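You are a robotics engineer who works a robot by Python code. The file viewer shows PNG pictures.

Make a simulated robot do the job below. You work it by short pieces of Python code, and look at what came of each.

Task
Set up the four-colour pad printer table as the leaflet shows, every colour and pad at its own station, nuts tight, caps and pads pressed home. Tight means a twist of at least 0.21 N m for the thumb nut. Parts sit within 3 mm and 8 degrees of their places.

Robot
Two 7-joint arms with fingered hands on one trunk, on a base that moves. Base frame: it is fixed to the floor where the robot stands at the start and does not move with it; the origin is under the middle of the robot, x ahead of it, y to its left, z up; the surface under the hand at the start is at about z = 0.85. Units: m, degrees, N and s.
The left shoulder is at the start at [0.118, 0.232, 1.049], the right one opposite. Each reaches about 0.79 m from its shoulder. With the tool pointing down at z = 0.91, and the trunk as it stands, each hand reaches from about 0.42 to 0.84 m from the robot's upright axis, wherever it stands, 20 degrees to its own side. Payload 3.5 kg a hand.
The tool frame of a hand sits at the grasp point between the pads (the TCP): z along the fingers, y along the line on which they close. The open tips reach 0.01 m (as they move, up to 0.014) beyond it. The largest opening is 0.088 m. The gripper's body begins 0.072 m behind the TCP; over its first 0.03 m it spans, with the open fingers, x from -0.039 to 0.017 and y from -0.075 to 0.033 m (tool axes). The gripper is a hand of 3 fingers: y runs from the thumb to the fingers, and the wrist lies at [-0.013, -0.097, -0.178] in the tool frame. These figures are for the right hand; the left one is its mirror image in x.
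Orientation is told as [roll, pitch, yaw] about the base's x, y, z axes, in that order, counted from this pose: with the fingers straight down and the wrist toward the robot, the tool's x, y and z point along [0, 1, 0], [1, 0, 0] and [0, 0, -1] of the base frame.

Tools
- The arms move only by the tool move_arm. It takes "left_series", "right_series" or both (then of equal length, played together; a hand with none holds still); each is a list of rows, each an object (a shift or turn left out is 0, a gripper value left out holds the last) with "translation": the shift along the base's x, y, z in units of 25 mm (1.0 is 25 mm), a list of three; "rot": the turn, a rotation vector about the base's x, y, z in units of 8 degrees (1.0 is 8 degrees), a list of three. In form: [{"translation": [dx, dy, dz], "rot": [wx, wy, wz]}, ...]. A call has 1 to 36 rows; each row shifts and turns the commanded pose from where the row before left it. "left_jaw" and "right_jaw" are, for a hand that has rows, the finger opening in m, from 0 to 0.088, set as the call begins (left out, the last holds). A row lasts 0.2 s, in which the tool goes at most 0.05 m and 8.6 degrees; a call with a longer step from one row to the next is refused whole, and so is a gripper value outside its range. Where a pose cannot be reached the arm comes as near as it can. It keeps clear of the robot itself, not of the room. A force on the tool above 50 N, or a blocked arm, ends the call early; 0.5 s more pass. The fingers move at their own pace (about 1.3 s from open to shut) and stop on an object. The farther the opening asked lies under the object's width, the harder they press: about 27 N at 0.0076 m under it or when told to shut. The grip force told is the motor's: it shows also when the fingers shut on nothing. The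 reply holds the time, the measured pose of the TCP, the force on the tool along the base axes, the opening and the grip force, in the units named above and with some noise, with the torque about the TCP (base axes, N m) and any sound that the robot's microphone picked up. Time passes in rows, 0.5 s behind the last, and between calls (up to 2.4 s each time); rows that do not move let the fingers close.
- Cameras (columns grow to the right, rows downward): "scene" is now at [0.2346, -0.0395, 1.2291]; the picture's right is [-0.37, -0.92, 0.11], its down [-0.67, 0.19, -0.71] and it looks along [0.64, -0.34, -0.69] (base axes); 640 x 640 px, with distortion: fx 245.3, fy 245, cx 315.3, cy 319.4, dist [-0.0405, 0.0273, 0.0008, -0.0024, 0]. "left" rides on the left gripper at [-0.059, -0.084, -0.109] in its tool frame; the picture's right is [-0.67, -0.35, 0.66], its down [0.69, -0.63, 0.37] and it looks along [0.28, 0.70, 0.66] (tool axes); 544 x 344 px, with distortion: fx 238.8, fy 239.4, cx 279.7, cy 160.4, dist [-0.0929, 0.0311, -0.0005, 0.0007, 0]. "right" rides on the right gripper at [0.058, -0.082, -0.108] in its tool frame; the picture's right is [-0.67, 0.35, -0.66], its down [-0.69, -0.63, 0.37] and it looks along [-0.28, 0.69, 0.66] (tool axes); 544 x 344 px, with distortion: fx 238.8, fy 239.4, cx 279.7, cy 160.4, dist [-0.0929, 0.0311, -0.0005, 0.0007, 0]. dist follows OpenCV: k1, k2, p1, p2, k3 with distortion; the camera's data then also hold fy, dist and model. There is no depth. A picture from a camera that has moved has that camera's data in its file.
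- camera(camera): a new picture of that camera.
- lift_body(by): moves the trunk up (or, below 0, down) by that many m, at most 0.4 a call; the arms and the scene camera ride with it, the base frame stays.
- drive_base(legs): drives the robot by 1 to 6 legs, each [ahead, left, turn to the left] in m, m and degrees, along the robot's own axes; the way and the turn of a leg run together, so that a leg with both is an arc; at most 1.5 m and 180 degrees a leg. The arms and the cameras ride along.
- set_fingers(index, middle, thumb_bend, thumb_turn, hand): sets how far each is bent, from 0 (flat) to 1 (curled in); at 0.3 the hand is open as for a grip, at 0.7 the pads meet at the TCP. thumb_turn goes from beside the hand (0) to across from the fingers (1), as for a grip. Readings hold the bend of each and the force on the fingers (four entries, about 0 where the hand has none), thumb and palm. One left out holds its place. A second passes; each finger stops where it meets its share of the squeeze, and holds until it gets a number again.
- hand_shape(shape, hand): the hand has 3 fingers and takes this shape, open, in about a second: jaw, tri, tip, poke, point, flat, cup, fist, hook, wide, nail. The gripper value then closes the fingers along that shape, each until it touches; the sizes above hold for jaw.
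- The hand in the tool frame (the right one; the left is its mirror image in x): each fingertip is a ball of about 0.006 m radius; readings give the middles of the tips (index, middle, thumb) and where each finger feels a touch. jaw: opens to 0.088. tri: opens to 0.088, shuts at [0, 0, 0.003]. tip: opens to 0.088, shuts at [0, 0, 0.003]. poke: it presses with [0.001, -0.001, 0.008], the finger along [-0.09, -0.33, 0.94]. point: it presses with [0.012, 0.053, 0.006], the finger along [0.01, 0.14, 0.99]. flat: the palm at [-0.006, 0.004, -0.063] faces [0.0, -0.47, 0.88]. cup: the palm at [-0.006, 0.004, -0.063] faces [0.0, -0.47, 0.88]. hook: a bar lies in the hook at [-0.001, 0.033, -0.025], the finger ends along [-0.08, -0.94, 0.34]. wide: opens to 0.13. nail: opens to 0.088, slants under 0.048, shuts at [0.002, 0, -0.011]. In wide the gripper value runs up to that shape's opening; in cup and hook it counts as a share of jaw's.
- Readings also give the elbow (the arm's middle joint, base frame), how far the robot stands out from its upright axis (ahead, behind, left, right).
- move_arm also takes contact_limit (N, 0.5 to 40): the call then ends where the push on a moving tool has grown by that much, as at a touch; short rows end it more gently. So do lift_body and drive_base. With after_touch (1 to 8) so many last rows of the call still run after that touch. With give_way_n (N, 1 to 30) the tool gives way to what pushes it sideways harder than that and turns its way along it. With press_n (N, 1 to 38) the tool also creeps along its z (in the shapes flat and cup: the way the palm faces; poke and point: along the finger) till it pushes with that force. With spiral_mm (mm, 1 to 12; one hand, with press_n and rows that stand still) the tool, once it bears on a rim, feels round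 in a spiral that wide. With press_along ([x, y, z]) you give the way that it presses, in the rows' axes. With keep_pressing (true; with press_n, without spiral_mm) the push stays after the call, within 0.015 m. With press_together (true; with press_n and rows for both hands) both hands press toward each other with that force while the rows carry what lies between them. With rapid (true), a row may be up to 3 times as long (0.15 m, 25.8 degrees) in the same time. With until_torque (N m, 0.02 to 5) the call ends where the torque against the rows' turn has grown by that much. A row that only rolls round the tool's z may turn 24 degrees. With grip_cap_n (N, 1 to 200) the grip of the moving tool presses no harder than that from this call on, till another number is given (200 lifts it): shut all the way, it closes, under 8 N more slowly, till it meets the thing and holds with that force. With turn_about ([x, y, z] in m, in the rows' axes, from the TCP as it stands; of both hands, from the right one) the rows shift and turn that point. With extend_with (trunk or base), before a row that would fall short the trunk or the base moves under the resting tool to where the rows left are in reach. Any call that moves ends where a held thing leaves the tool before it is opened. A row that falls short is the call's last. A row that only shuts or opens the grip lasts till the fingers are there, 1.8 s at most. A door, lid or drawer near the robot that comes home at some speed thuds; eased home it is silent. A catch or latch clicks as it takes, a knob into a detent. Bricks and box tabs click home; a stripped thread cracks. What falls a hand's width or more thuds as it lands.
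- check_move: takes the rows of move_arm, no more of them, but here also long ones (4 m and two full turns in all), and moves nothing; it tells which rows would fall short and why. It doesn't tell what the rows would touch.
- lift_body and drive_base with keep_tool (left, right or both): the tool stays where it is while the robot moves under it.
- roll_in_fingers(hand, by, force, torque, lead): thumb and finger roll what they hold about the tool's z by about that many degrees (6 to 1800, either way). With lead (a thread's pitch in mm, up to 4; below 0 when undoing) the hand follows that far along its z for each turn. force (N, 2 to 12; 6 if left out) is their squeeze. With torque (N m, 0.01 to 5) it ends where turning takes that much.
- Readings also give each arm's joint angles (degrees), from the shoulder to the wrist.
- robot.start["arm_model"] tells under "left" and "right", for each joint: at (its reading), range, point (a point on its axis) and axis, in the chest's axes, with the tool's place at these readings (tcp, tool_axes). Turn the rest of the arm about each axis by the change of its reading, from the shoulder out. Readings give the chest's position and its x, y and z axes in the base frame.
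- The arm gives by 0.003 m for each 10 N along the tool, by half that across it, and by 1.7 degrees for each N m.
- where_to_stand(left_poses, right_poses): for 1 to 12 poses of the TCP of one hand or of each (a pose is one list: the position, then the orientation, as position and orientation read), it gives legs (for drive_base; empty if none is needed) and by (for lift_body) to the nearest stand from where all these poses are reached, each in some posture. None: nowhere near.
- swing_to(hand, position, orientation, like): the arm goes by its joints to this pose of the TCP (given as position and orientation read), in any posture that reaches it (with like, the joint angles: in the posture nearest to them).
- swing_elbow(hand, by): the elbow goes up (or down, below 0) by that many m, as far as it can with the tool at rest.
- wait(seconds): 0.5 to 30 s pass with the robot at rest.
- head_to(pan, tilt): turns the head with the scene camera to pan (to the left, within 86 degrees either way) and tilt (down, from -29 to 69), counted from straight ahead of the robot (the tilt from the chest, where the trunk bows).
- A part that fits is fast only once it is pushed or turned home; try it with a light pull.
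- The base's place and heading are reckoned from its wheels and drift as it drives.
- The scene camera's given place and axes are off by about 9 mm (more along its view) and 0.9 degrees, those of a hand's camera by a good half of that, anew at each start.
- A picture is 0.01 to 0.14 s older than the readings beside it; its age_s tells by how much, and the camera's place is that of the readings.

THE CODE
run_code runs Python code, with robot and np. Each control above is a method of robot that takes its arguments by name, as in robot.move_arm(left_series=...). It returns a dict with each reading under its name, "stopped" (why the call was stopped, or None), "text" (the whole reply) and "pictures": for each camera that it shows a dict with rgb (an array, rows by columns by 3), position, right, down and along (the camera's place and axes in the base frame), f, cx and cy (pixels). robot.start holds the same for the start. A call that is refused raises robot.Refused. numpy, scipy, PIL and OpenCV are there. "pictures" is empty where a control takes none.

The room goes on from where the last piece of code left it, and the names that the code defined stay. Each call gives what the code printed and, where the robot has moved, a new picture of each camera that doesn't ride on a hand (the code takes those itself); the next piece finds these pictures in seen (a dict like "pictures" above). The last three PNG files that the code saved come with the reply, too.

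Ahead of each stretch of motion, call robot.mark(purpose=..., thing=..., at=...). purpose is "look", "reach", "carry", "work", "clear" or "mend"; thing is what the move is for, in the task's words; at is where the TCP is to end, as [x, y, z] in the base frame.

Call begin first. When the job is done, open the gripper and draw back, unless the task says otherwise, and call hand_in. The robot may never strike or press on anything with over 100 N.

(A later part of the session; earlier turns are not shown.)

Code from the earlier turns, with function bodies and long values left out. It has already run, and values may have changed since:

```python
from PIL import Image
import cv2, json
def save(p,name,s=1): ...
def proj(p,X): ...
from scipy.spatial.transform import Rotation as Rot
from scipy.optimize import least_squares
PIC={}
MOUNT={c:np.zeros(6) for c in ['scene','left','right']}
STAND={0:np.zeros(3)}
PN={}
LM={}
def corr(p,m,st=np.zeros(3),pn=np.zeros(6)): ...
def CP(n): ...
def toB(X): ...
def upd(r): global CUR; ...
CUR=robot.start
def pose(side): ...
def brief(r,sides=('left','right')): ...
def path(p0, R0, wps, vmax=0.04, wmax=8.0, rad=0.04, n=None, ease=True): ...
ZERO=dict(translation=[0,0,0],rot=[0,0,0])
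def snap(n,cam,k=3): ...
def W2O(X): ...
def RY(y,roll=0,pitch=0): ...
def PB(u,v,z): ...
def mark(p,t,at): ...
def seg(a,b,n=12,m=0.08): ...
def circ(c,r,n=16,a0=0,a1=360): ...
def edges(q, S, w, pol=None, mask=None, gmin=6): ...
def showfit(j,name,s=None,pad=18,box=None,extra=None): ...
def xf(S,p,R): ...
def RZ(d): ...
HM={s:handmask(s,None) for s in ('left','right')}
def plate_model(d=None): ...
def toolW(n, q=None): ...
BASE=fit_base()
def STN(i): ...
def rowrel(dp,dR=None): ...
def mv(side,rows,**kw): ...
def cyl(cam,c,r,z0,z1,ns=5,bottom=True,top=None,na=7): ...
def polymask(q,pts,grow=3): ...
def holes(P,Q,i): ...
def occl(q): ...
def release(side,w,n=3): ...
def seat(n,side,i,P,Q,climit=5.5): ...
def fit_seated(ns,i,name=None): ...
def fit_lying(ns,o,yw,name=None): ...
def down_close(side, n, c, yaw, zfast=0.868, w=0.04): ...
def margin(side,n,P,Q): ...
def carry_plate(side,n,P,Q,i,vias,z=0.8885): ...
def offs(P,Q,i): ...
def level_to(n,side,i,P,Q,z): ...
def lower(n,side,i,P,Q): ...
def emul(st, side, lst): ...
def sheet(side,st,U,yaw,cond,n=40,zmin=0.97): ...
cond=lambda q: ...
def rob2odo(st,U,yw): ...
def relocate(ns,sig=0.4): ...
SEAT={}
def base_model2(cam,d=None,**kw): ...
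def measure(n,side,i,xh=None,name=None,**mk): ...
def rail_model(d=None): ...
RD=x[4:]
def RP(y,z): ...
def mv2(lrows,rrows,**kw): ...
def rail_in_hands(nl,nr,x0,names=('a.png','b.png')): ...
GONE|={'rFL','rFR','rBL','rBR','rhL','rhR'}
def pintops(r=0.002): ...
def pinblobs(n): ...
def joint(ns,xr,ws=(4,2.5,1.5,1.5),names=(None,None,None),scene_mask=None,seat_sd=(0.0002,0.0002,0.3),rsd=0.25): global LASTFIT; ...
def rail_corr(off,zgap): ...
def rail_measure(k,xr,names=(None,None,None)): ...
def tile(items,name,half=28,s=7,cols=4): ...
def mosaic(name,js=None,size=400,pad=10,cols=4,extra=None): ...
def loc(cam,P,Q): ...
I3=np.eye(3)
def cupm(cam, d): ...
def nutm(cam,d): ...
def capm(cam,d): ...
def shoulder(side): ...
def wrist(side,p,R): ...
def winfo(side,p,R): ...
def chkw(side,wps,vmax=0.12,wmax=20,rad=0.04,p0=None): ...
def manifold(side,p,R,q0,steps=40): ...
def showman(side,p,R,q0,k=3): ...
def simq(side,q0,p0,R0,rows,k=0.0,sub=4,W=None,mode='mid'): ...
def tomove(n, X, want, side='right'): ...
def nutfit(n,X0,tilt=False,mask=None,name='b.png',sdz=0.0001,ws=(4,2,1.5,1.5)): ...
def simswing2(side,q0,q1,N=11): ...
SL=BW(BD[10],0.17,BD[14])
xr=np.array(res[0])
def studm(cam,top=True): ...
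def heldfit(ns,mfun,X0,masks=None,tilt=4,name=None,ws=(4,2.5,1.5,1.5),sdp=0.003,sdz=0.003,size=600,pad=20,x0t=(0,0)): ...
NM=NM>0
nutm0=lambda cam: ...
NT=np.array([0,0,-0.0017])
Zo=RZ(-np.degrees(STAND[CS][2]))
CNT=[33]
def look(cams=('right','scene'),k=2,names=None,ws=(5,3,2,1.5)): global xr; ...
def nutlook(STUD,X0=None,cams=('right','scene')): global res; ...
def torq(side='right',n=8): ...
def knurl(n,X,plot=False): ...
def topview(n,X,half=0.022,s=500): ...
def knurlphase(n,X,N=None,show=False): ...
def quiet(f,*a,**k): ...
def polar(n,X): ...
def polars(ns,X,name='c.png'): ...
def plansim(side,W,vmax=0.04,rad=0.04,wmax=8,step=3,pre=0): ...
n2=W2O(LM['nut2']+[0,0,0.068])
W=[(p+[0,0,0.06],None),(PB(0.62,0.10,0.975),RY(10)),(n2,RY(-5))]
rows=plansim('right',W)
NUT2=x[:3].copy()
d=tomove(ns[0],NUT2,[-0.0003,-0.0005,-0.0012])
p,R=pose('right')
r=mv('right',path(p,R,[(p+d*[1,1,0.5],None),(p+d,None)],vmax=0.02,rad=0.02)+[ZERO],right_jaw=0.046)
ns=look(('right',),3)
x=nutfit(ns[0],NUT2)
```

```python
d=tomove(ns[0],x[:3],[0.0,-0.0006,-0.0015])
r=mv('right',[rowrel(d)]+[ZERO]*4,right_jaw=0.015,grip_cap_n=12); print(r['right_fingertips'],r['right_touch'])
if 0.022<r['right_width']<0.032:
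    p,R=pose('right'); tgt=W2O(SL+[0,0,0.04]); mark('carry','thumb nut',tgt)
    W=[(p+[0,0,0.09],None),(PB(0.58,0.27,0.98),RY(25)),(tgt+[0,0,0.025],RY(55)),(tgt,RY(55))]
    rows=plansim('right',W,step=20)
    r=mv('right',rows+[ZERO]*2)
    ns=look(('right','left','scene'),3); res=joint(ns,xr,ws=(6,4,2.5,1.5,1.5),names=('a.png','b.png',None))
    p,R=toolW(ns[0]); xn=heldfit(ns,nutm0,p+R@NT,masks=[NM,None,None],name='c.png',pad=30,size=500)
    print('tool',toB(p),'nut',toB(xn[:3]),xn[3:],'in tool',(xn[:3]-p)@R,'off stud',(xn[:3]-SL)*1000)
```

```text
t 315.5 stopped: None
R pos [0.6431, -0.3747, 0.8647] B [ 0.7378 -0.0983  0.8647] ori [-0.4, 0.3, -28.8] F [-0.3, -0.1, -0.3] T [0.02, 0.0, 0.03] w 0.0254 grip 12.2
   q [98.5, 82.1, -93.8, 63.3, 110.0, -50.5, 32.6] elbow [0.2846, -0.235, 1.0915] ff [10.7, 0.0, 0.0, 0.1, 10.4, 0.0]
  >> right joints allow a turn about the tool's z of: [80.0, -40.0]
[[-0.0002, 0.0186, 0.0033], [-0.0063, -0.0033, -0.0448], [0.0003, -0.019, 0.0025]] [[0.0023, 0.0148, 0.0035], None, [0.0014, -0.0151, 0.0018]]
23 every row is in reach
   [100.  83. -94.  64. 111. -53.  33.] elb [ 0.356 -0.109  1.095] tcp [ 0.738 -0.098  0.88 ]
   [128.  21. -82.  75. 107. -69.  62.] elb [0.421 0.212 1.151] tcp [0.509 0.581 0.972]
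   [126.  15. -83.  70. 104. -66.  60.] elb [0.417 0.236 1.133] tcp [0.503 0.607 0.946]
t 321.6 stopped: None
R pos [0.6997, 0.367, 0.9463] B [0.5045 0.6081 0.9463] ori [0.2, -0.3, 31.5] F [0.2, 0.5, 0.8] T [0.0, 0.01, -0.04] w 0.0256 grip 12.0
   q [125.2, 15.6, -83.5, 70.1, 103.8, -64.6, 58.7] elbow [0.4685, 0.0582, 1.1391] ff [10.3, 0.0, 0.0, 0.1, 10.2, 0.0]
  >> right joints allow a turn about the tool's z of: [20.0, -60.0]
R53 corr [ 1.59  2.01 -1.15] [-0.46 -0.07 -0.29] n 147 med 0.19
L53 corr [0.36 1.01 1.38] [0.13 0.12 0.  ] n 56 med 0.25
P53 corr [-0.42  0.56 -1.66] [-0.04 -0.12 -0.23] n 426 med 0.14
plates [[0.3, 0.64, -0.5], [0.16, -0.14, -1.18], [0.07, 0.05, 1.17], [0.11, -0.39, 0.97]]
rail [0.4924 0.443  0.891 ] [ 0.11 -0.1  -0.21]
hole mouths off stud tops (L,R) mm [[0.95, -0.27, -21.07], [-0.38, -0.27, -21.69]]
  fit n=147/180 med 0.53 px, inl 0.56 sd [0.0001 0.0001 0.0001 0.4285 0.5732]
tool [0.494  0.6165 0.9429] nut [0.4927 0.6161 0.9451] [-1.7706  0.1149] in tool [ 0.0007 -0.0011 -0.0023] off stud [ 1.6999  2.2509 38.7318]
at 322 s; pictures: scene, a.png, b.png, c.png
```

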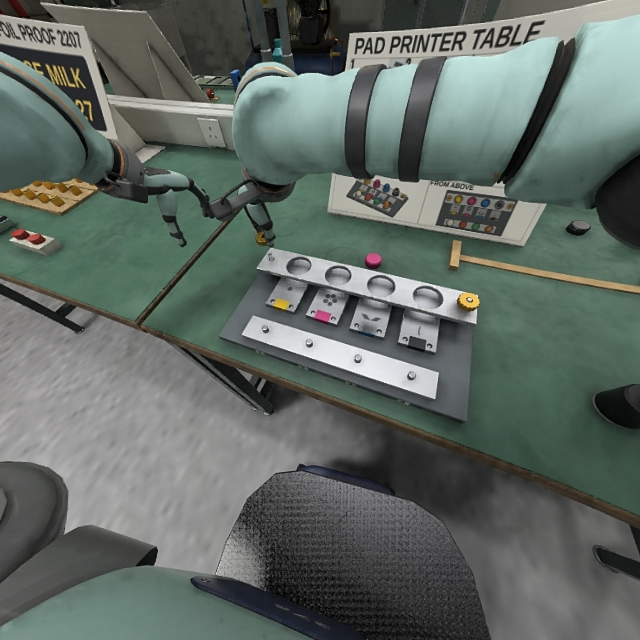

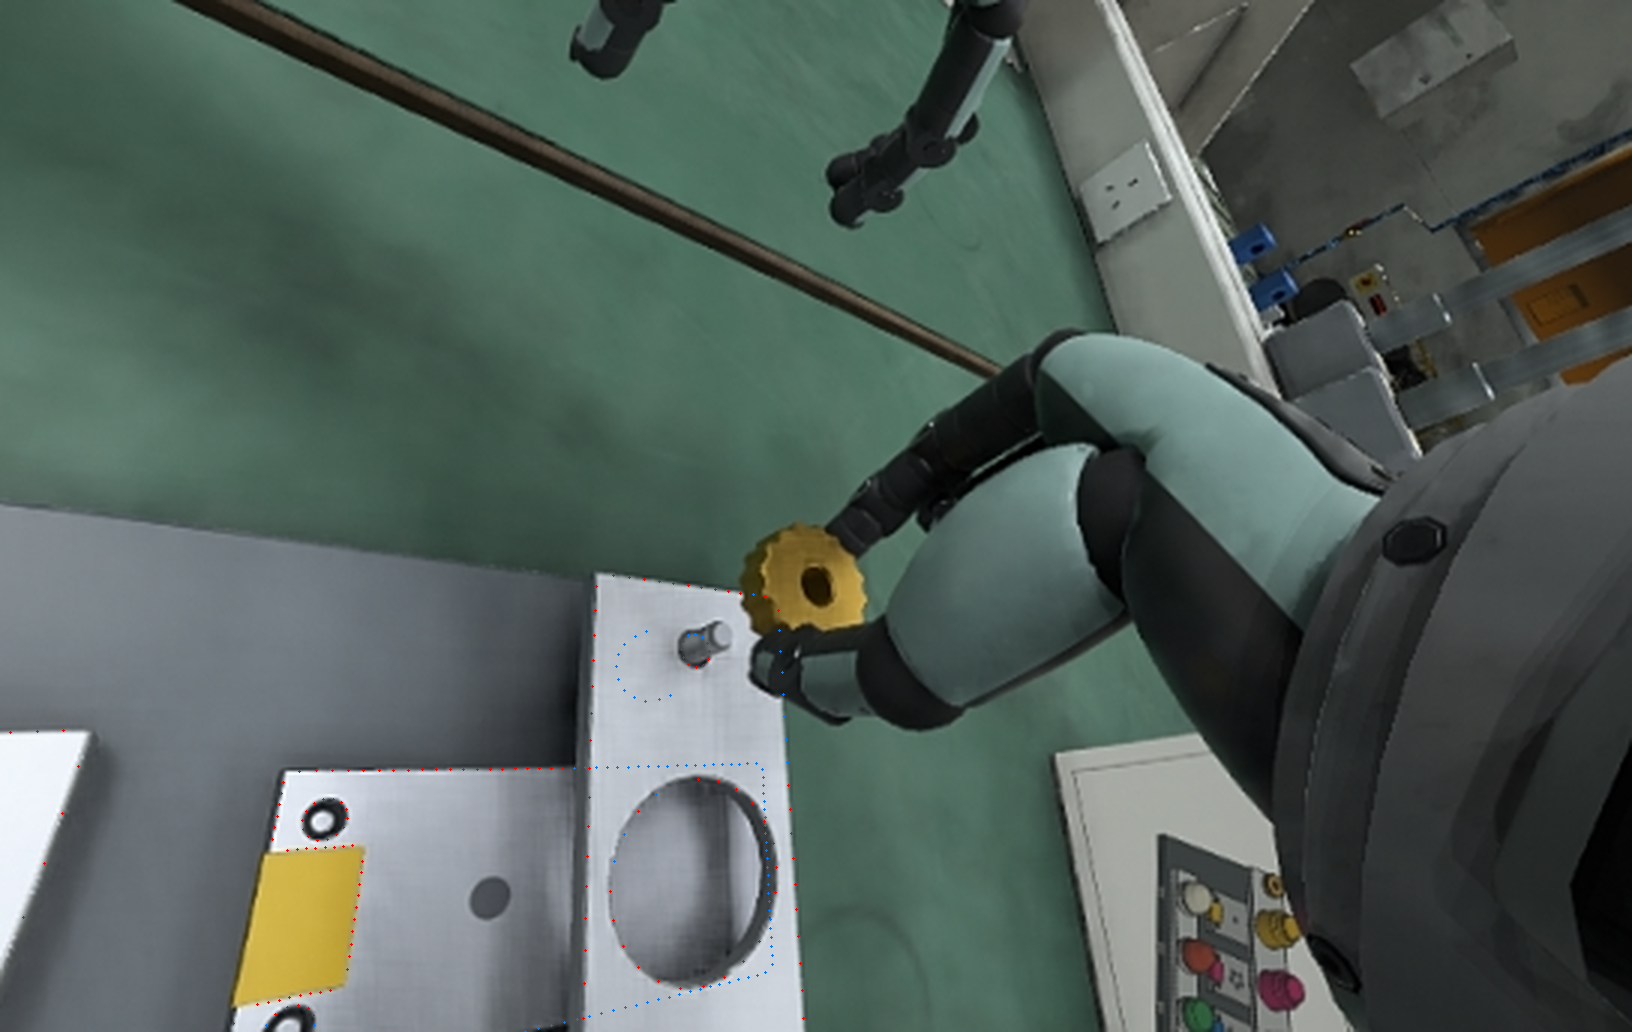

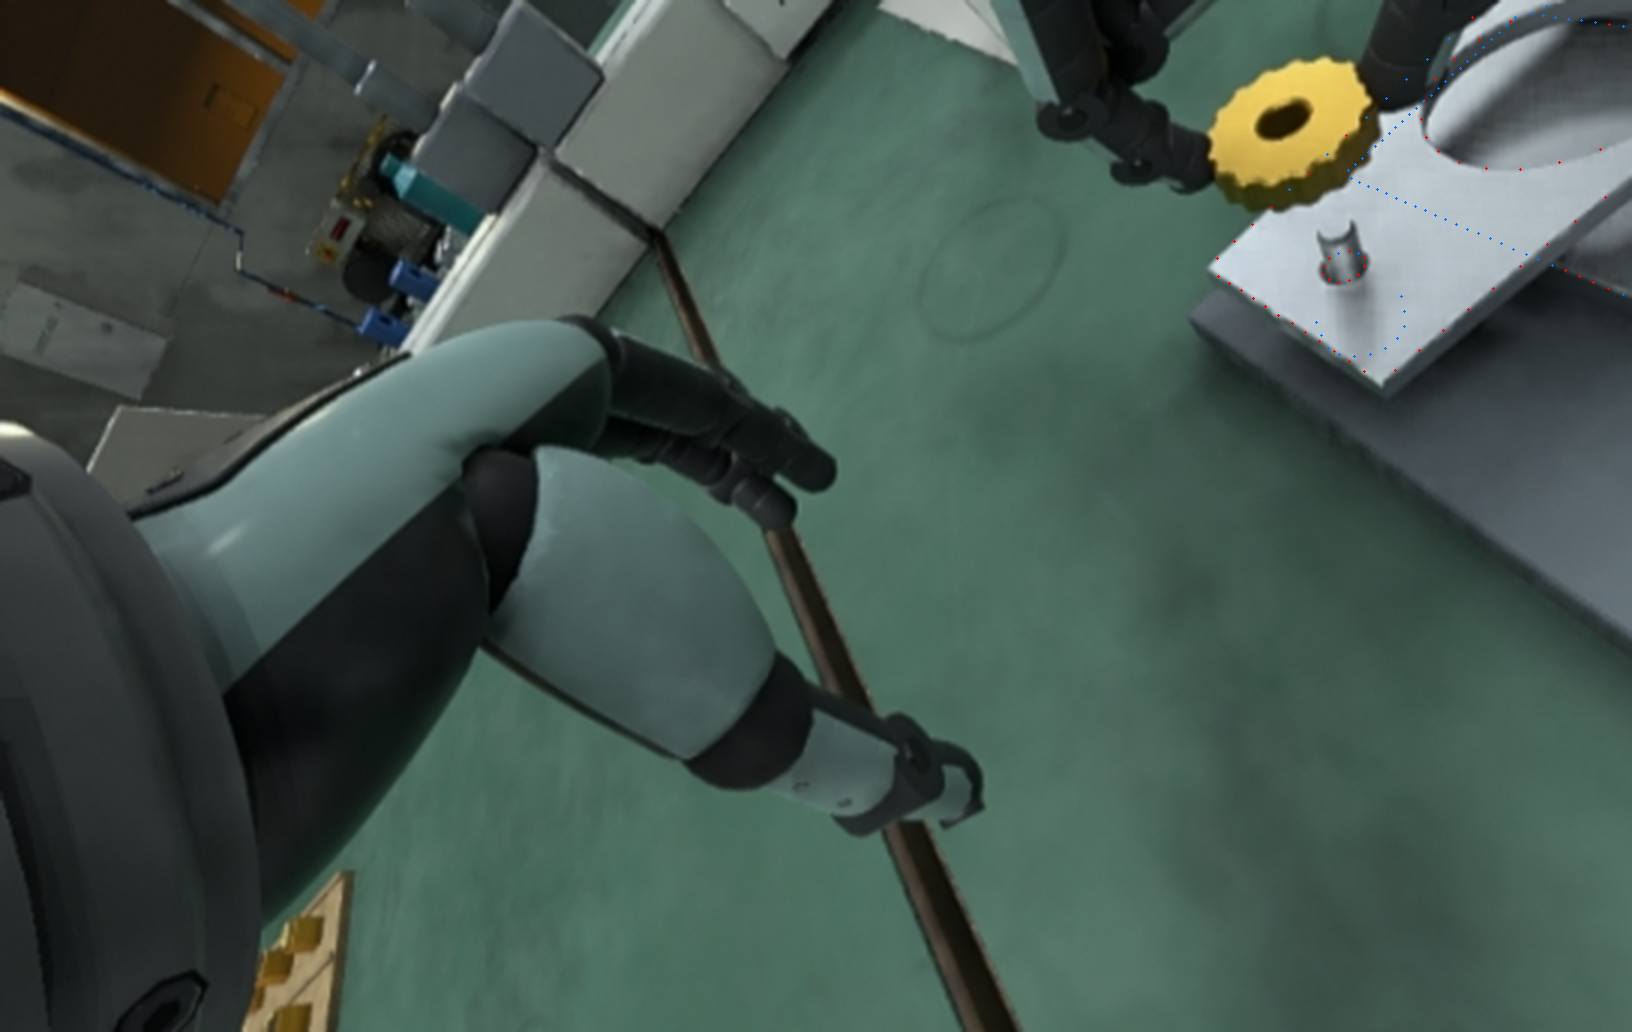

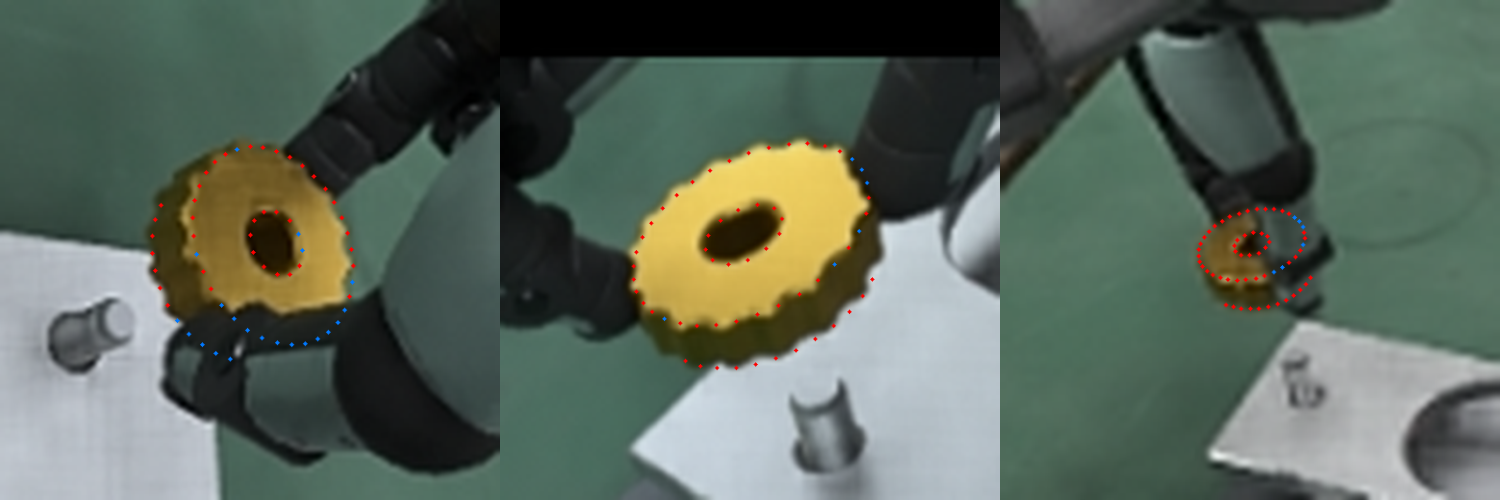

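```python
def TRx(x): return x[:3],Rot.from_euler('xy',x[3:5],degrees=True).as_matrix()
def railW(): return xf(rail_model(),xr[:3],RZ(BASE[3])@Rot.from_euler('xyz',xr[3:],degrees=True).as_matrix())
def relfit(ns,fixed,held,X0,fmasks=None,hmasks=None,tilt=3,sdp=0.003,sp=0.0012,sr=0.2,ws=(4,2.5,1.5,1.5),name='c.png',size=500,pad=30,intool=None,t0=(0,0),wf=1.0,store=True):
    N=len(ns); x0=np.concatenate([PN.get(n,np.zeros(6)) for n in ns]+[np.r_[X0,t0]]); sd=np.concatenate([[sp]*3+[np.radians(sr)]*3]*N+[[sdp]*3+[tilt]*2]); x=x0.copy()
    cp=[np.array(CP(n)['position']) for n in ns]; F=[fixed(c) for c in cp]
    def cm(x):
        cams=[corr(PIC[n]['p'],MOUNT[PIC[n]['cam']],STAND[PIC[n]['stand']],x[6*i:6*i+6]) for i,n in enumerate(ns)]
        P,Q=TRx(x[6*N:]); return cams,[np.vstack([xf(held(loc(c,P,Q)),P,Q),f]) for c,f in zip(cp,F)]
    for w in ws:
        T=[]
        for j,(q,S) in enumerate(zip(*cm(x))):
            k=len(S)-len(F[j]); hm=None if hmasks is None else hmasks[j]
            m=polymask(q,S[:k,:3],2)
            if hm is not None: m|=hm
            if PIC[ns[j]]['cam'] in HM: m|=HM[PIC[ns[j]]['cam']]
            if fmasks is not None and fmasks[j] is not None: m|=fmasks[j]
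            a=edges(q,S[:k],w,mask=hm); b=edges(q,S[k:],min(w,2.5),mask=m,gmin=7)
            uv,nr,off,ok=[np.concatenate([u,v]) for u,v in zip(a,b)]; T.append((uv+nr*off[:,None],nr,ok))
        def resf(y):
            xx=x0+y*sd; cams,SS=cm(xx); r_=[(((proj(q,S[:,:3])-t)*nr).sum(1))[ok]/0.35 for q,S,(t,nr,ok) in zip(cams,SS,T)]+[y]
            if intool is not None:
                p,R=toolW(ns[0],cams[0]); r_.append(((xx[6*N:6*N+3]-p)@R-intool[0])/intool[1])
            return np.concatenate(r_)
        s=least_squares(resf,(x-x0)/sd,loss='cauchy',f_scale=max(1.2,w*0.7),max_nfev=15); x=x0+s.x*sd
    C=np.sqrt(np.diag(np.linalg.pinv(s.jac.T@s.jac)))*sd; n=sum(t[2].sum() for t in T)
    global LASTFIT; c,S=cm(x)
    if store:
        for i,m in enumerate(ns): PN[m]=x[6*i:6*i+6]
    LASTFIT=dict(T=T,S=S,cams=c)
    if name:
        ims=[]
        for j,q in enumerate(c):
            uv=proj(q,S[j][:len(S[j])-len(F[j]),:3]); cc=(uv.min(0)+uv.max(0))/2; hf=int((uv.max(0)-uv.min(0)).max()/2+pad)
            im=showfit(j,None,s=max(2,int(np.ceil(size/(2*hf)))),box=(int(cc[0])-hf,int(cc[1])-hf,int(cc[0])+hf,int(cc[1])+hf)); ims.append(cv2.resize(im,(size,size),interpolation=cv2.INTER_AREA))
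        Image.fromarray(np.hstack(ims)).save(name)
    xh=x[6*N:]; p,R=toolW(ns[0],c[0])
    print('relfit n',n,'med %.2f'%(np.median(np.abs(s.fun[:n]))*0.35),'held',toB(xh[:3]).round(4),'tilt',xh[3:].round(1),'sd',(C[6*N:6*N+3]*1000).round(2),'in tool',(((xh[:3]-p)@R)*1000).round(2))
    return xh
def fixedL(cam,stud=True):
    o=[railW()[::2],xf(xf(plate_model(),np.array([SEAT[1][0],STN(1)+SEAT[1][1],0.875]),RZ(SEAT[1][5]))[::2],np.r_[BASE[:2],0],RZ(BASE[3]))]
    if stud:
        s=xf(studm(cam-SL),SL,I3); o+=[s,s]
    return np.vstack(o)
def plate_vis(S,cam):
    # drop points that the rail hides
    P=xr[:3]; Q=RZ(BASE[3]); a=(S[:,:3]-P)@Q; c=(cam-P)@Q; keep=np.ones(len(S),bool)
    for z in (0,-0.006):
        t=(z-a[:,2])/(c[2]-a[:,2]); X=a+(c-a)*t[:,None]; keep&=~((a[:,2]<-0.007)&(np.abs(X[:,0])<0.031)&(np.abs(X[:,1])<0.19))
    return S[keep]
fL=lambda c:plate_vis(fixedL(c),c)
xn=relfit(ns[:2],fL,nutm0,xn[:3],hmasks=[NM,None],size=750); print('off stud',(xn[:3]-SL)*1000)
```

```text
relfit n 253 med 0.29 held [0.4937 0.6162 0.9434] tilt [-2.6 -1.1] sd [0.24 0.21 0.33] in tool [0.32 0.91 0.63]
off stud [ 2.6803  1.9895 37.0039]
at 322 s; pictures: c.png
```

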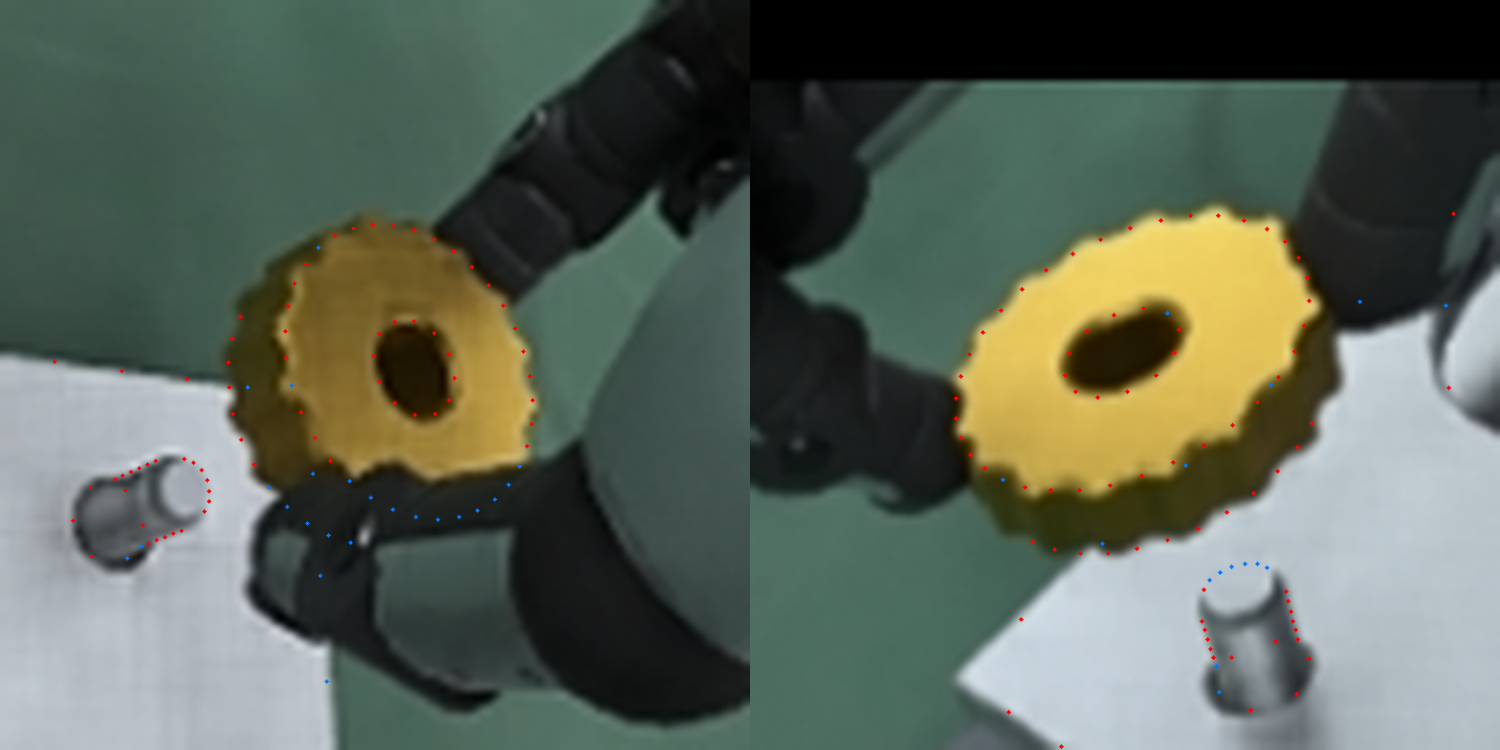

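```python
IT=(np.array([0.0009,-0.0003,-0.0016]),np.array([0.002,0.0003,0.0004]))
xn=relfit(ns[:2],fL,nutm0,xn[:3],hmasks=[NM,None],size=750,intool=IT,name=None); print('off stud',(xn[:3]-SL)*1000)
d=Zo@(SL+[0,0,0.0195]-xn[:3]); p,R=pose('right'); mark('carry','thumb nut',p+d+[0,0,-0.014])
r=mv('right',path(p,R,[(p+d*[1,1,0.6],None),(p+d,None)],vmax=0.008,rad=0.008)+[ZERO])
old=ns; ns=look(('right','left'),3)
for a,b in zip(ns,old): PN[a]=PN[b].copy()
p,R=toolW(ns[0]); xn=relfit(ns,fL,nutm0,p+R@IT[0],hmasks=[NM,None],size=750,intool=IT,sp=0.002); print('off stud',(xn[:3]-SL)*1000)
```

```text
relfit n 255 med 0.28 held [0.4936 0.6161 0.9435] tilt [-2.6 -1.3] sd [0.26 0.17 0.33] in tool [0.43 0.67 0.39]
off stud [ 2.5279  1.9392 37.1429]
t 322.6 stopped: None
R pos [0.6967, 0.3643, 0.9274] B [0.5028 0.6044 0.9274] ori [0.2, -0.3, 31.5] F [-0.1, 0.5, -1.2] T [0.01, 0.03, 0.0] w 0.0256 grip 12.3
   q [123.8, 16.0, -84.6, 72.4, 101.1, -63.0, 60.4] elbow [0.4703, 0.0514, 1.1311] ff [10.2, 0.0, 0.0, 0.1, 10.3, 0.0]
  >> right joints allow a turn about the tool's z of: [20.0, -60.0]
relfit n 195 med 0.38 held [0.4906 0.6113 0.9268] tilt [-1.4 -0.3] sd [0.24 0.24 0.36] in tool [ 0.95 -0.45 -0.85]
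off stud [-2.0841 -1.3562 20.4243]
at 323 s; pictures: scene, c.png
```

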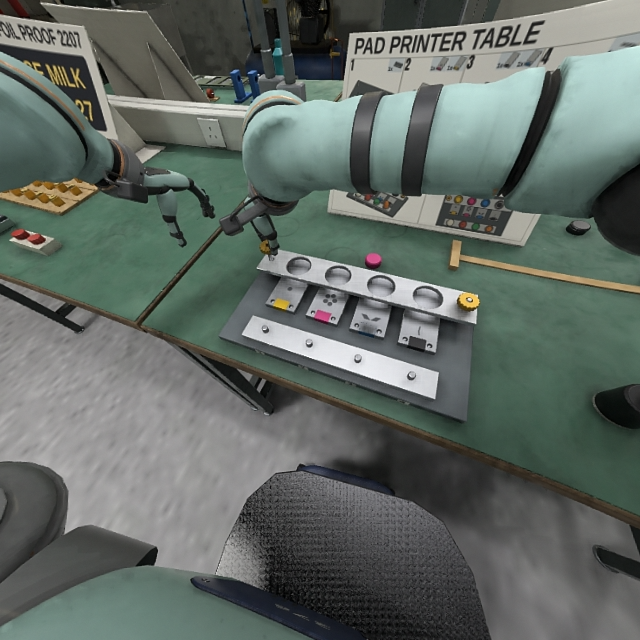

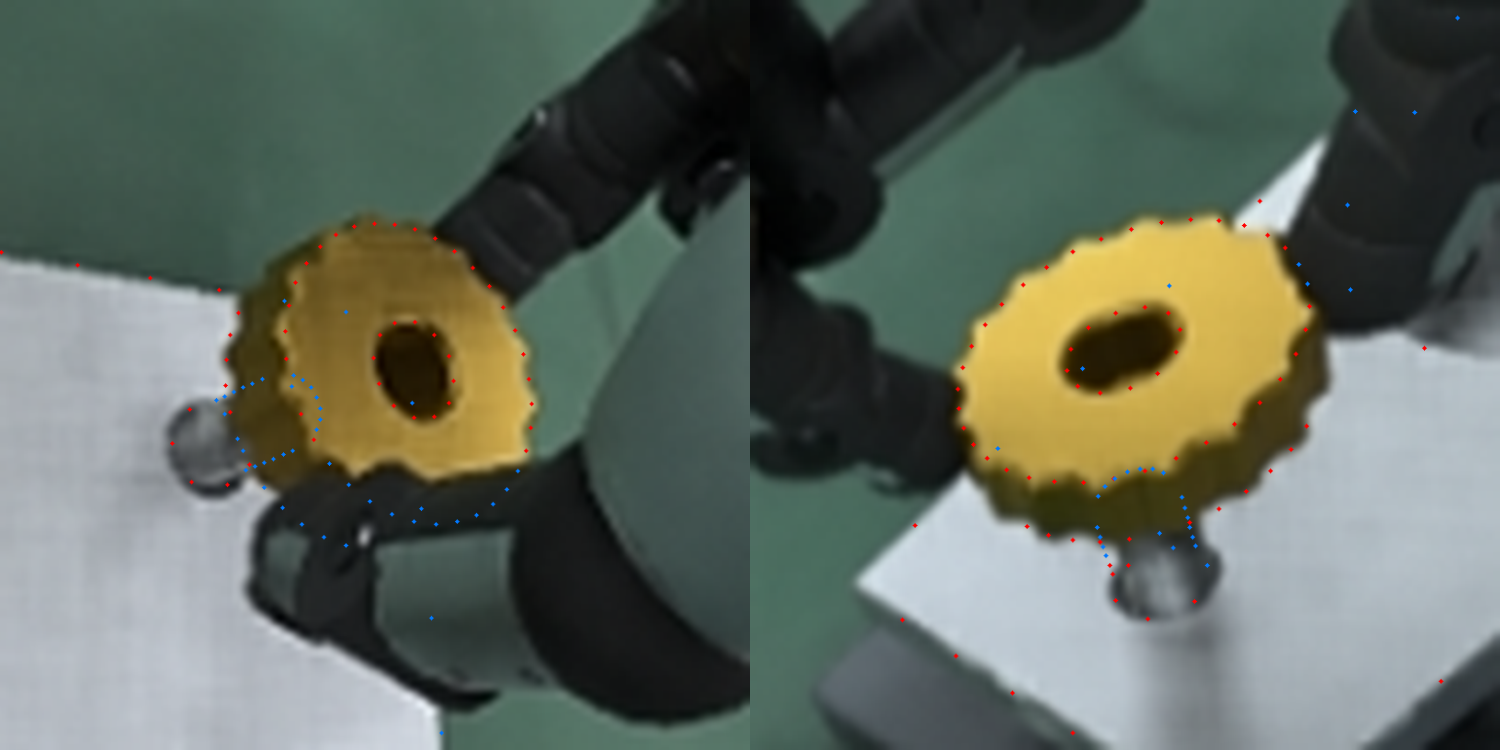

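```python
def endm(cam,sg=1,stud=True):
    # dense model of the rail's end (top edges), first big hole, small hole
    P=xr[:3]; Q=RZ(BASE[3])@Rot.from_euler('xyz',xr[3:],degrees=True).as_matrix(); c=(cam-P)@Q; a=np.degrees(np.arctan2(c[1]-sg*0.17,c[0]))
    a2=np.degrees(np.arctan2(c[1]-sg*0.114,c[0]))
    o=[seg((-0.029,sg*0.188,0),(0.029,sg*0.188,0),20),seg((-0.029,sg*0.188,0),(-0.029,sg*0.06,0),30,0.03),seg((0.029,sg*0.188,0),(0.029,sg*0.06,0),30,0.03),circ((0,sg*0.114,0),0.0231,36),circ((0,sg*0.17,0),RH,12,a-80,a+80)]
    return xf(np.vstack(o),P,Q)
```

```text
at 323 s; pictures: none, as the robot has not moved
```

```python
RH=RD[3]; print(RD,xr,toB(xr[:3]))
def fL2(c):
    s=xf(cyl(c-SL,np.zeros(2),0.0039,-0.0145,-0.009,5,False),SL,I3)
    pl=plate_vis(xf(xf(plate_model(),np.array([SEAT[1][0],STN(1)+SEAT[1][1],0.875]),RZ(SEAT[1][5])),np.r_[BASE[:2],0],RZ(BASE[3])),c)
    return np.vstack([endm(c),s,pl])
# left-picture mask for the right hand's fingers: dark pixels near the nut
def darkmask(n,thr=70,grow=2):
    g=PIC[n]['p']['rgb'].astype(int); m=(g.max(2)<thr).astype(np.uint8); m=cv2.morphologyEx(m,cv2.MORPH_OPEN,np.ones((7,7),np.uint8)); return cv2.dilate(m,np.ones((2*grow+1,)*2,np.uint8))>0
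for n in ns: PN[n]=np.zeros(6)
def campose(n,fixed,mask=None,ws=(7,5,3,2,1.5),sp=0.002,sr=0.25):
    d=PIC[n]; x=PN.get(n,np.zeros(6)).copy(); sd=np.array([sp]*3+[np.radians(sr)]*3); S=fixed(np.array(CP(n)['position'])); cf=lambda x:corr(d['p'],MOUNT[d['cam']],STAND[d['stand']],x)
    m=HM.get(d['cam'],np.zeros(d['p']['rgb'].shape[:2],bool)).copy()
    if mask is not None: m|=mask
    for w in ws:
        uv,nr,off,ok=edges(cf(x),S,w,mask=m,gmin=8); t=uv+nr*off[:,None]
        s=least_squares(lambda y:np.r_[((proj(cf(y*sd),S[:,:3])-t)*nr).sum(1)[ok]/0.35,y],x/sd,loss='cauchy',f_scale=max(1.2,w)); x=s.x*sd
    PN[n]=x; global LASTFIT; LASTFIT=dict(T=[(t,nr,ok)],S=[S],cams=[cf(x)])
    print(n,'corr',(x[:3]*1000).round(2),np.degrees(x[3:]).round(2),'n',ok.sum(),'med %.2f'%(np.median(np.abs(s.fun[:-6]))*0.35))
nm=lambda n:polymask(CP(n),xf(nutm0(np.array([0.1,0,0.1])),xn[:3],I3)[:,:3],6)
campose(ns[0],fL2,nm(ns[0])); showfit(0,'a.png',s=4,box=(60,130,330,344))
campose(ns[1],fL2,nm(ns[1])|darkmask(ns[1])); showfit(0,'b.png',s=6,box=(370,0,544,150))
p,R=toolW(ns[0]); xn=relfit(ns,fL2,nutm0,p+R@IT[0],hmasks=[NM,None],fmasks=[None,darkmask(ns[1])],size=750,intool=IT,sp=0.001,ws=(3,2,1.5)); print('off stud',(xn[:3]-SL)*1000)
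```

```text
[0.1879 0.0288 0.0231 0.0044] [ 0.6247  0.2196  0.8906 -0.0345  0.0601 -0.068 ] [0.4921 0.4432 0.8906]
R54 corr [-1.88 -0.33 -2.18] [ 0.21 -0.99 -0.04] n 176 med 0.35
L54 corr [-1.65  1.6   1.8 ] [0.09 0.16 0.42] n 50 med 0.29
relfit n 320 med 0.37 held [0.4912 0.6115 0.9264] tilt [-1.5 -1.9] sd [0.22 0.16 0.25] in tool [0.29 0.97 0.71]
off stud [-1.4722 -1.3639 20.0374]
at 323 s; pictures: a.png, b.png, c.png
```

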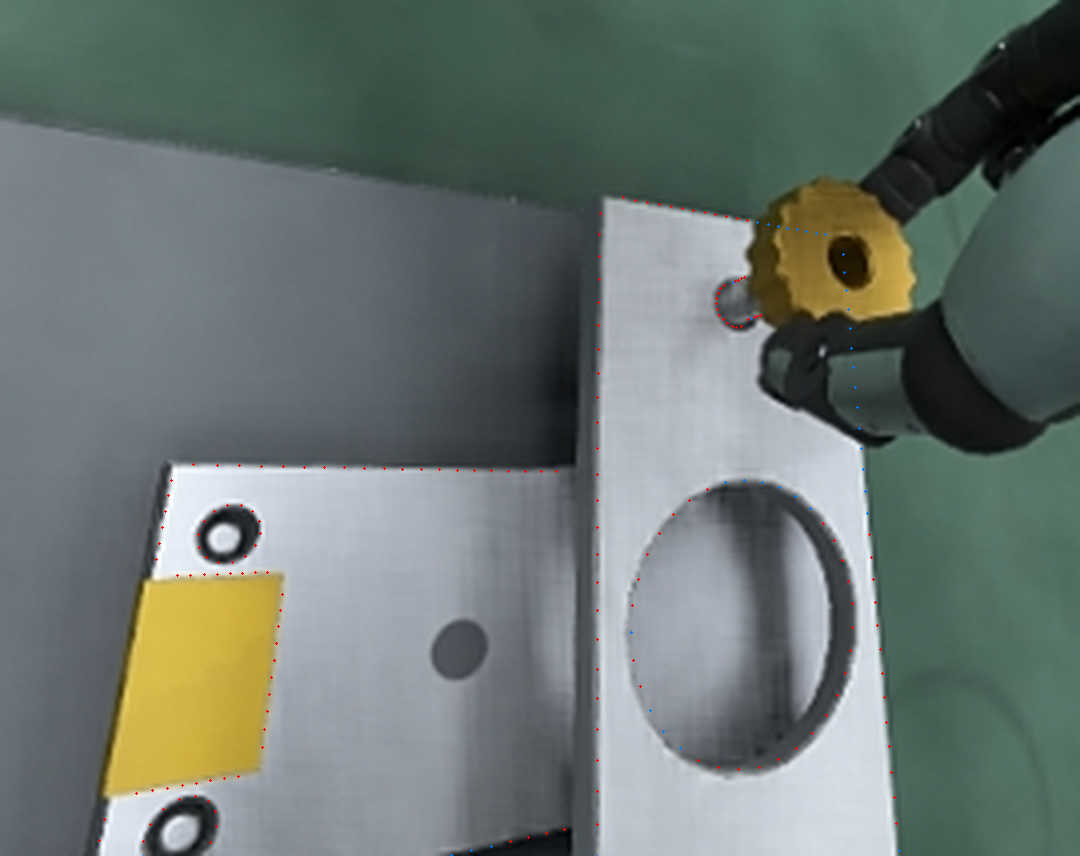

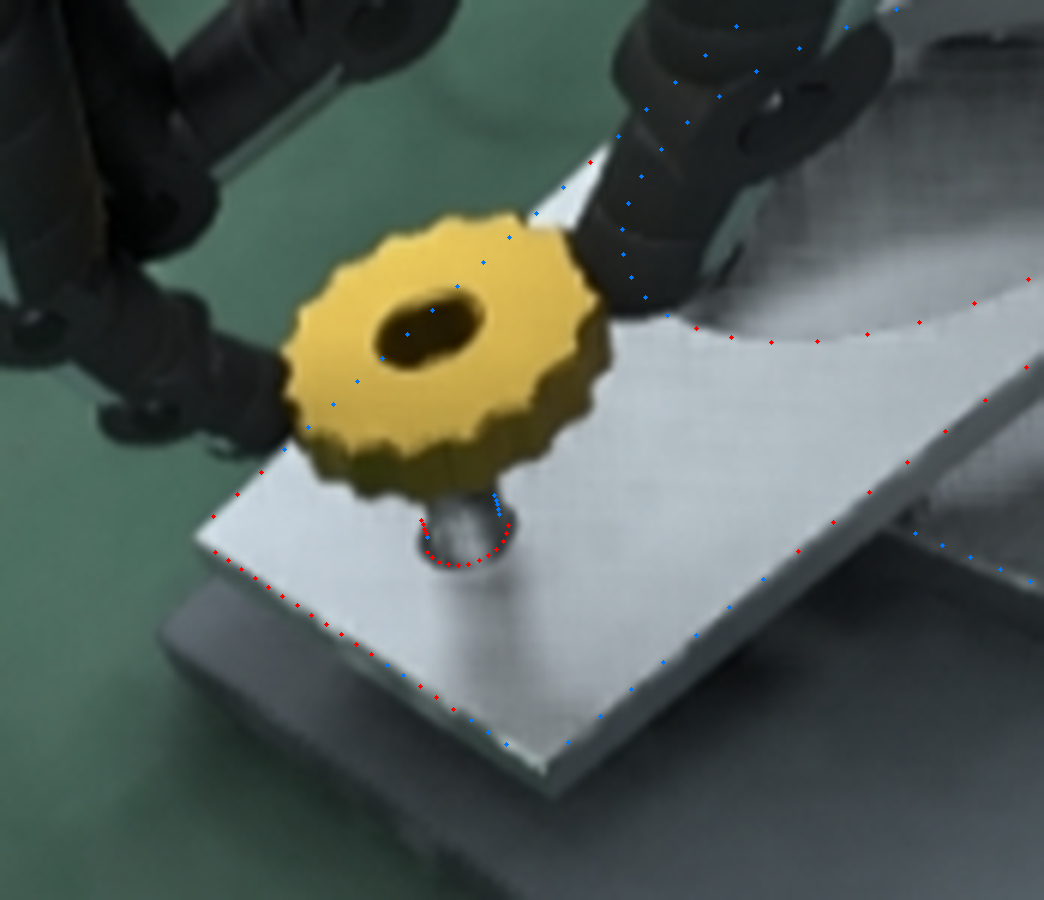

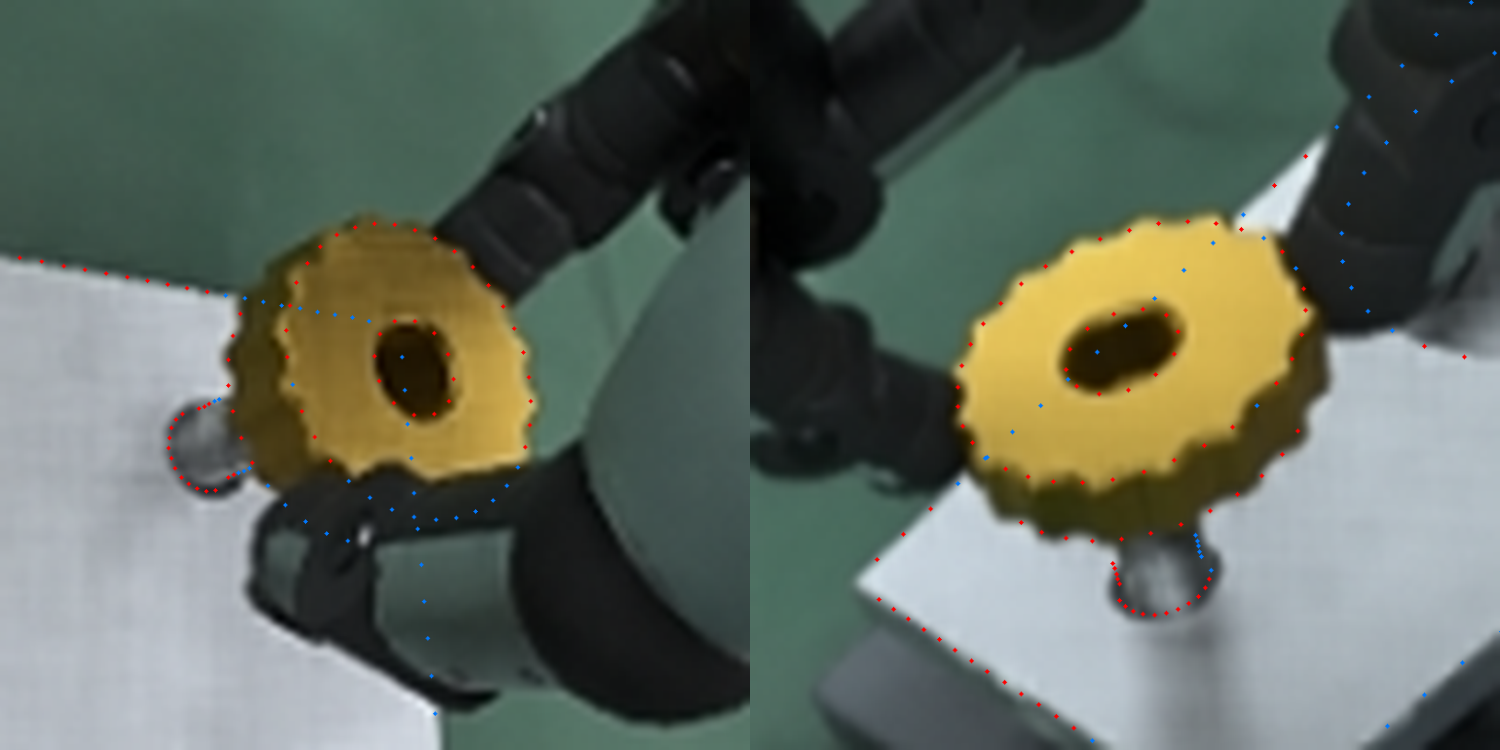

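```python
snap('P54','scene',3); PN['P54']=PN['P53'].copy(); RH=0.0049
for n in ns: PN[n]=np.zeros(6)
res=joint(['R53','L53','P53','R54','P54'],res[0],ws=(4,2.5,1.5,1.5),names=()); xr=np.array(res[0])
xs=heldfit(['R53','L53','P53'],studm,SL,tilt=0.001,name='a.png',ws=(2,1.5,1.5),sdp=0.001,sdz=0.0003,size=400); print('stud',(xs[:3]-SL)*1000)
campose(ns[1],fL2,nm(ns[1])|darkmask(ns[1]))
p,R=toolW(ns[0]); xn=relfit(ns,fL2,nutm0,p+R@IT[0],hmasks=[NM,None],fmasks=[None,darkmask(ns[1])],size=750,intool=IT,sp=0.0007,sr=0.1,ws=(3,2,1.5)); print('off stud',(xn[:3]-SL)*1000)
print('by the hand picture alone',(p+R@IT[0]-SL)*1000)
```

```text
R53 corr [ 1.68  1.79 -1.24] [-0.39 -0.04 -0.3 ] n 147 med 0.18
L53 corr [0.63 1.02 1.12] [ 0.1   0.19 -0.01] n 57 med 0.28
P53 corr [-0.02  0.31 -1.5 ] [ 0.01 -0.05 -0.24] n 426 med 0.14
R54 corr [ 1.85  0.9  -1.43] [-0.13 -0.1  -0.04] n 149 med 0.21
P54 corr [-0.1   0.07 -1.47] [ 0.03 -0.06 -0.22] n 428 med 0.15
plates [[0.28, 0.65, -0.5], [0.05, -0.12, -1.19], [-0.14, 0.03, 1.18], [-0.1, -0.34, 0.95]]
rail [0.4923 0.443  0.8908] [ 0.12  0.01 -0.22]
hole mouths off stud tops (L,R) mm [[0.94, -0.31, -21.22], [-0.49, -0.31, -21.92]]
  fit n=50/57 med 0.16 px, inl 0.74 sd [0.0001 0.0001 0.0002 0.001  0.001 ]
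stud [-0.4484  0.4389  0.4992]
L54 corr [-0.35  1.27  2.89] [0.22 0.16 0.07] n 51 med 0.27
relfit n 315 med 0.32 held [0.4916 0.6114 0.9274] tilt [-1.3 -2. ] sd [0.21 0.16 0.25] in tool [0.05 1.21 0.92]
off stud [-1.1512 -1.5928 21.012 ]
by the hand picture alone [-0.9792 -0.8189 21.1651]
at 323 s; pictures: a.png, c.png
```

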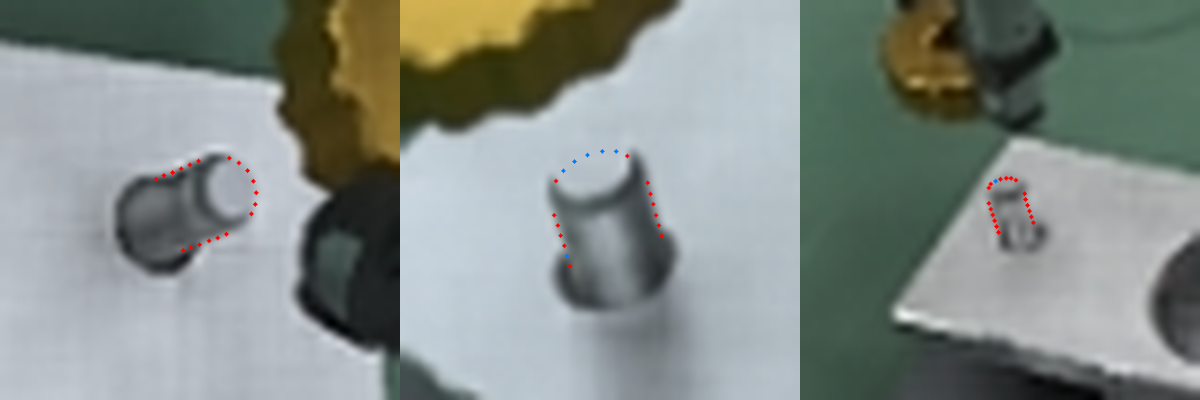

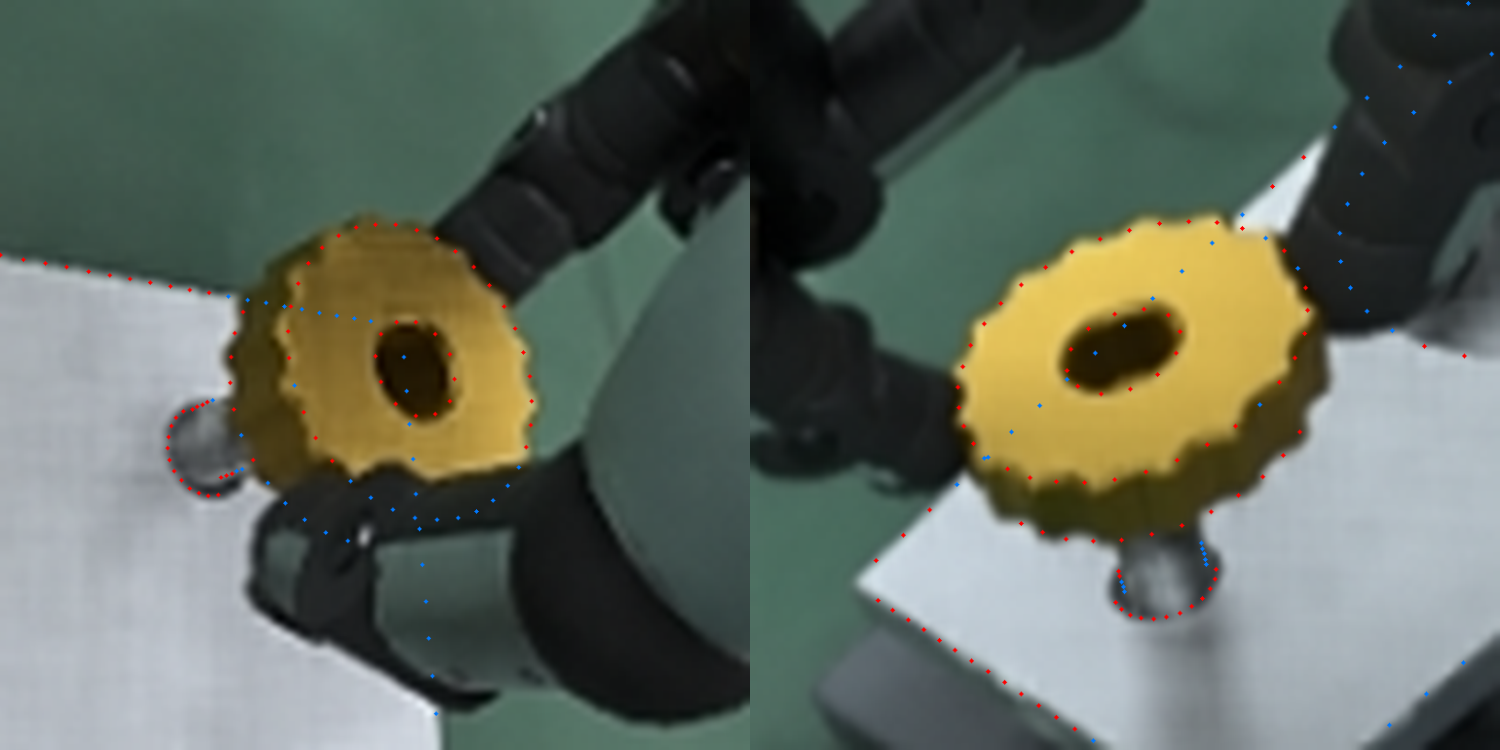

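```python
d=Zo@np.array([0.0009,0.0011,0])
rows=[rowrel(d+[0,0,-0.0015])]+[rowrel([0,0,-0.0015])]*12
r=mv('right',rows,contact_limit=3)
def nutlookL(X0=None,it=True):
    global ns
    ns=look(('right','left','scene'),2); quiet(joint,[ns[0],ns[2]],xr,ws=(6,4,2.5,1.5),names=())
    p,R=toolW(ns[0]); X0=p+R@IT[0] if X0 is None else X0
    quiet(campose,ns[1],fL2,polymask(CP(ns[1]),xf(nutm0(np.array([0.1,0,0.1])),X0,I3)[:,:3],6)|darkmask(ns[1]))
    xn=relfit(ns[:2],fL2,nutm0,X0,hmasks=[NM,None],fmasks=[None,darkmask(ns[1])],size=750,intool=IT if it else None,sp=0.0007,sr=0.1,ws=(4,2.5,1.5)); print('off stud',(xn[:3]-SL)*1000,'tool',toB(p),(p-SL)*1000); return xn
xn=nutlookL()
```

```text
t 325.5 stopped: stopped in row 12 (right hand): the force on the tool changed by as much as was asked; the commanded pose now lies on the row's line, as far along as the tool got
R pos [0.6975, 0.3653, 0.9131] B [0.5031 0.6056 0.9131] ori [0.2, -0.2, 31.5] F [1.4, 1.3, -1.3] T [0.0, -0.02, -0.02] w 0.0255 grip 12.2
   q [122.5, 15.5, -85.4, 72.8, 98.9, -61.8, 61.2] elbow [0.4736, 0.0497, 1.1235] ff [11.7, 0.0, 0.0, 0.0, 9.9, 0.1]
  >> right joints allow a turn about the tool's z of: [20.0, -60.0]
  >> stopped in row 12 (right hand): the force on the tool changed by as much as was asked; the commanded pose now lies on the row's line, as far along as the tool got
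relfit n 280 med 0.28 held [0.4921 0.6132 0.9107] tilt [-2.4 -1.2] sd [0.18 0.14 0.22] in tool [0.6  1.57 1.06]
off stud [ 0.0331 -0.1346  4.3473] tool [0.4928 0.6127 0.9105] [ 0.4261 -0.9014  4.0687]
at 325 s; pictures: scene, c.png
```

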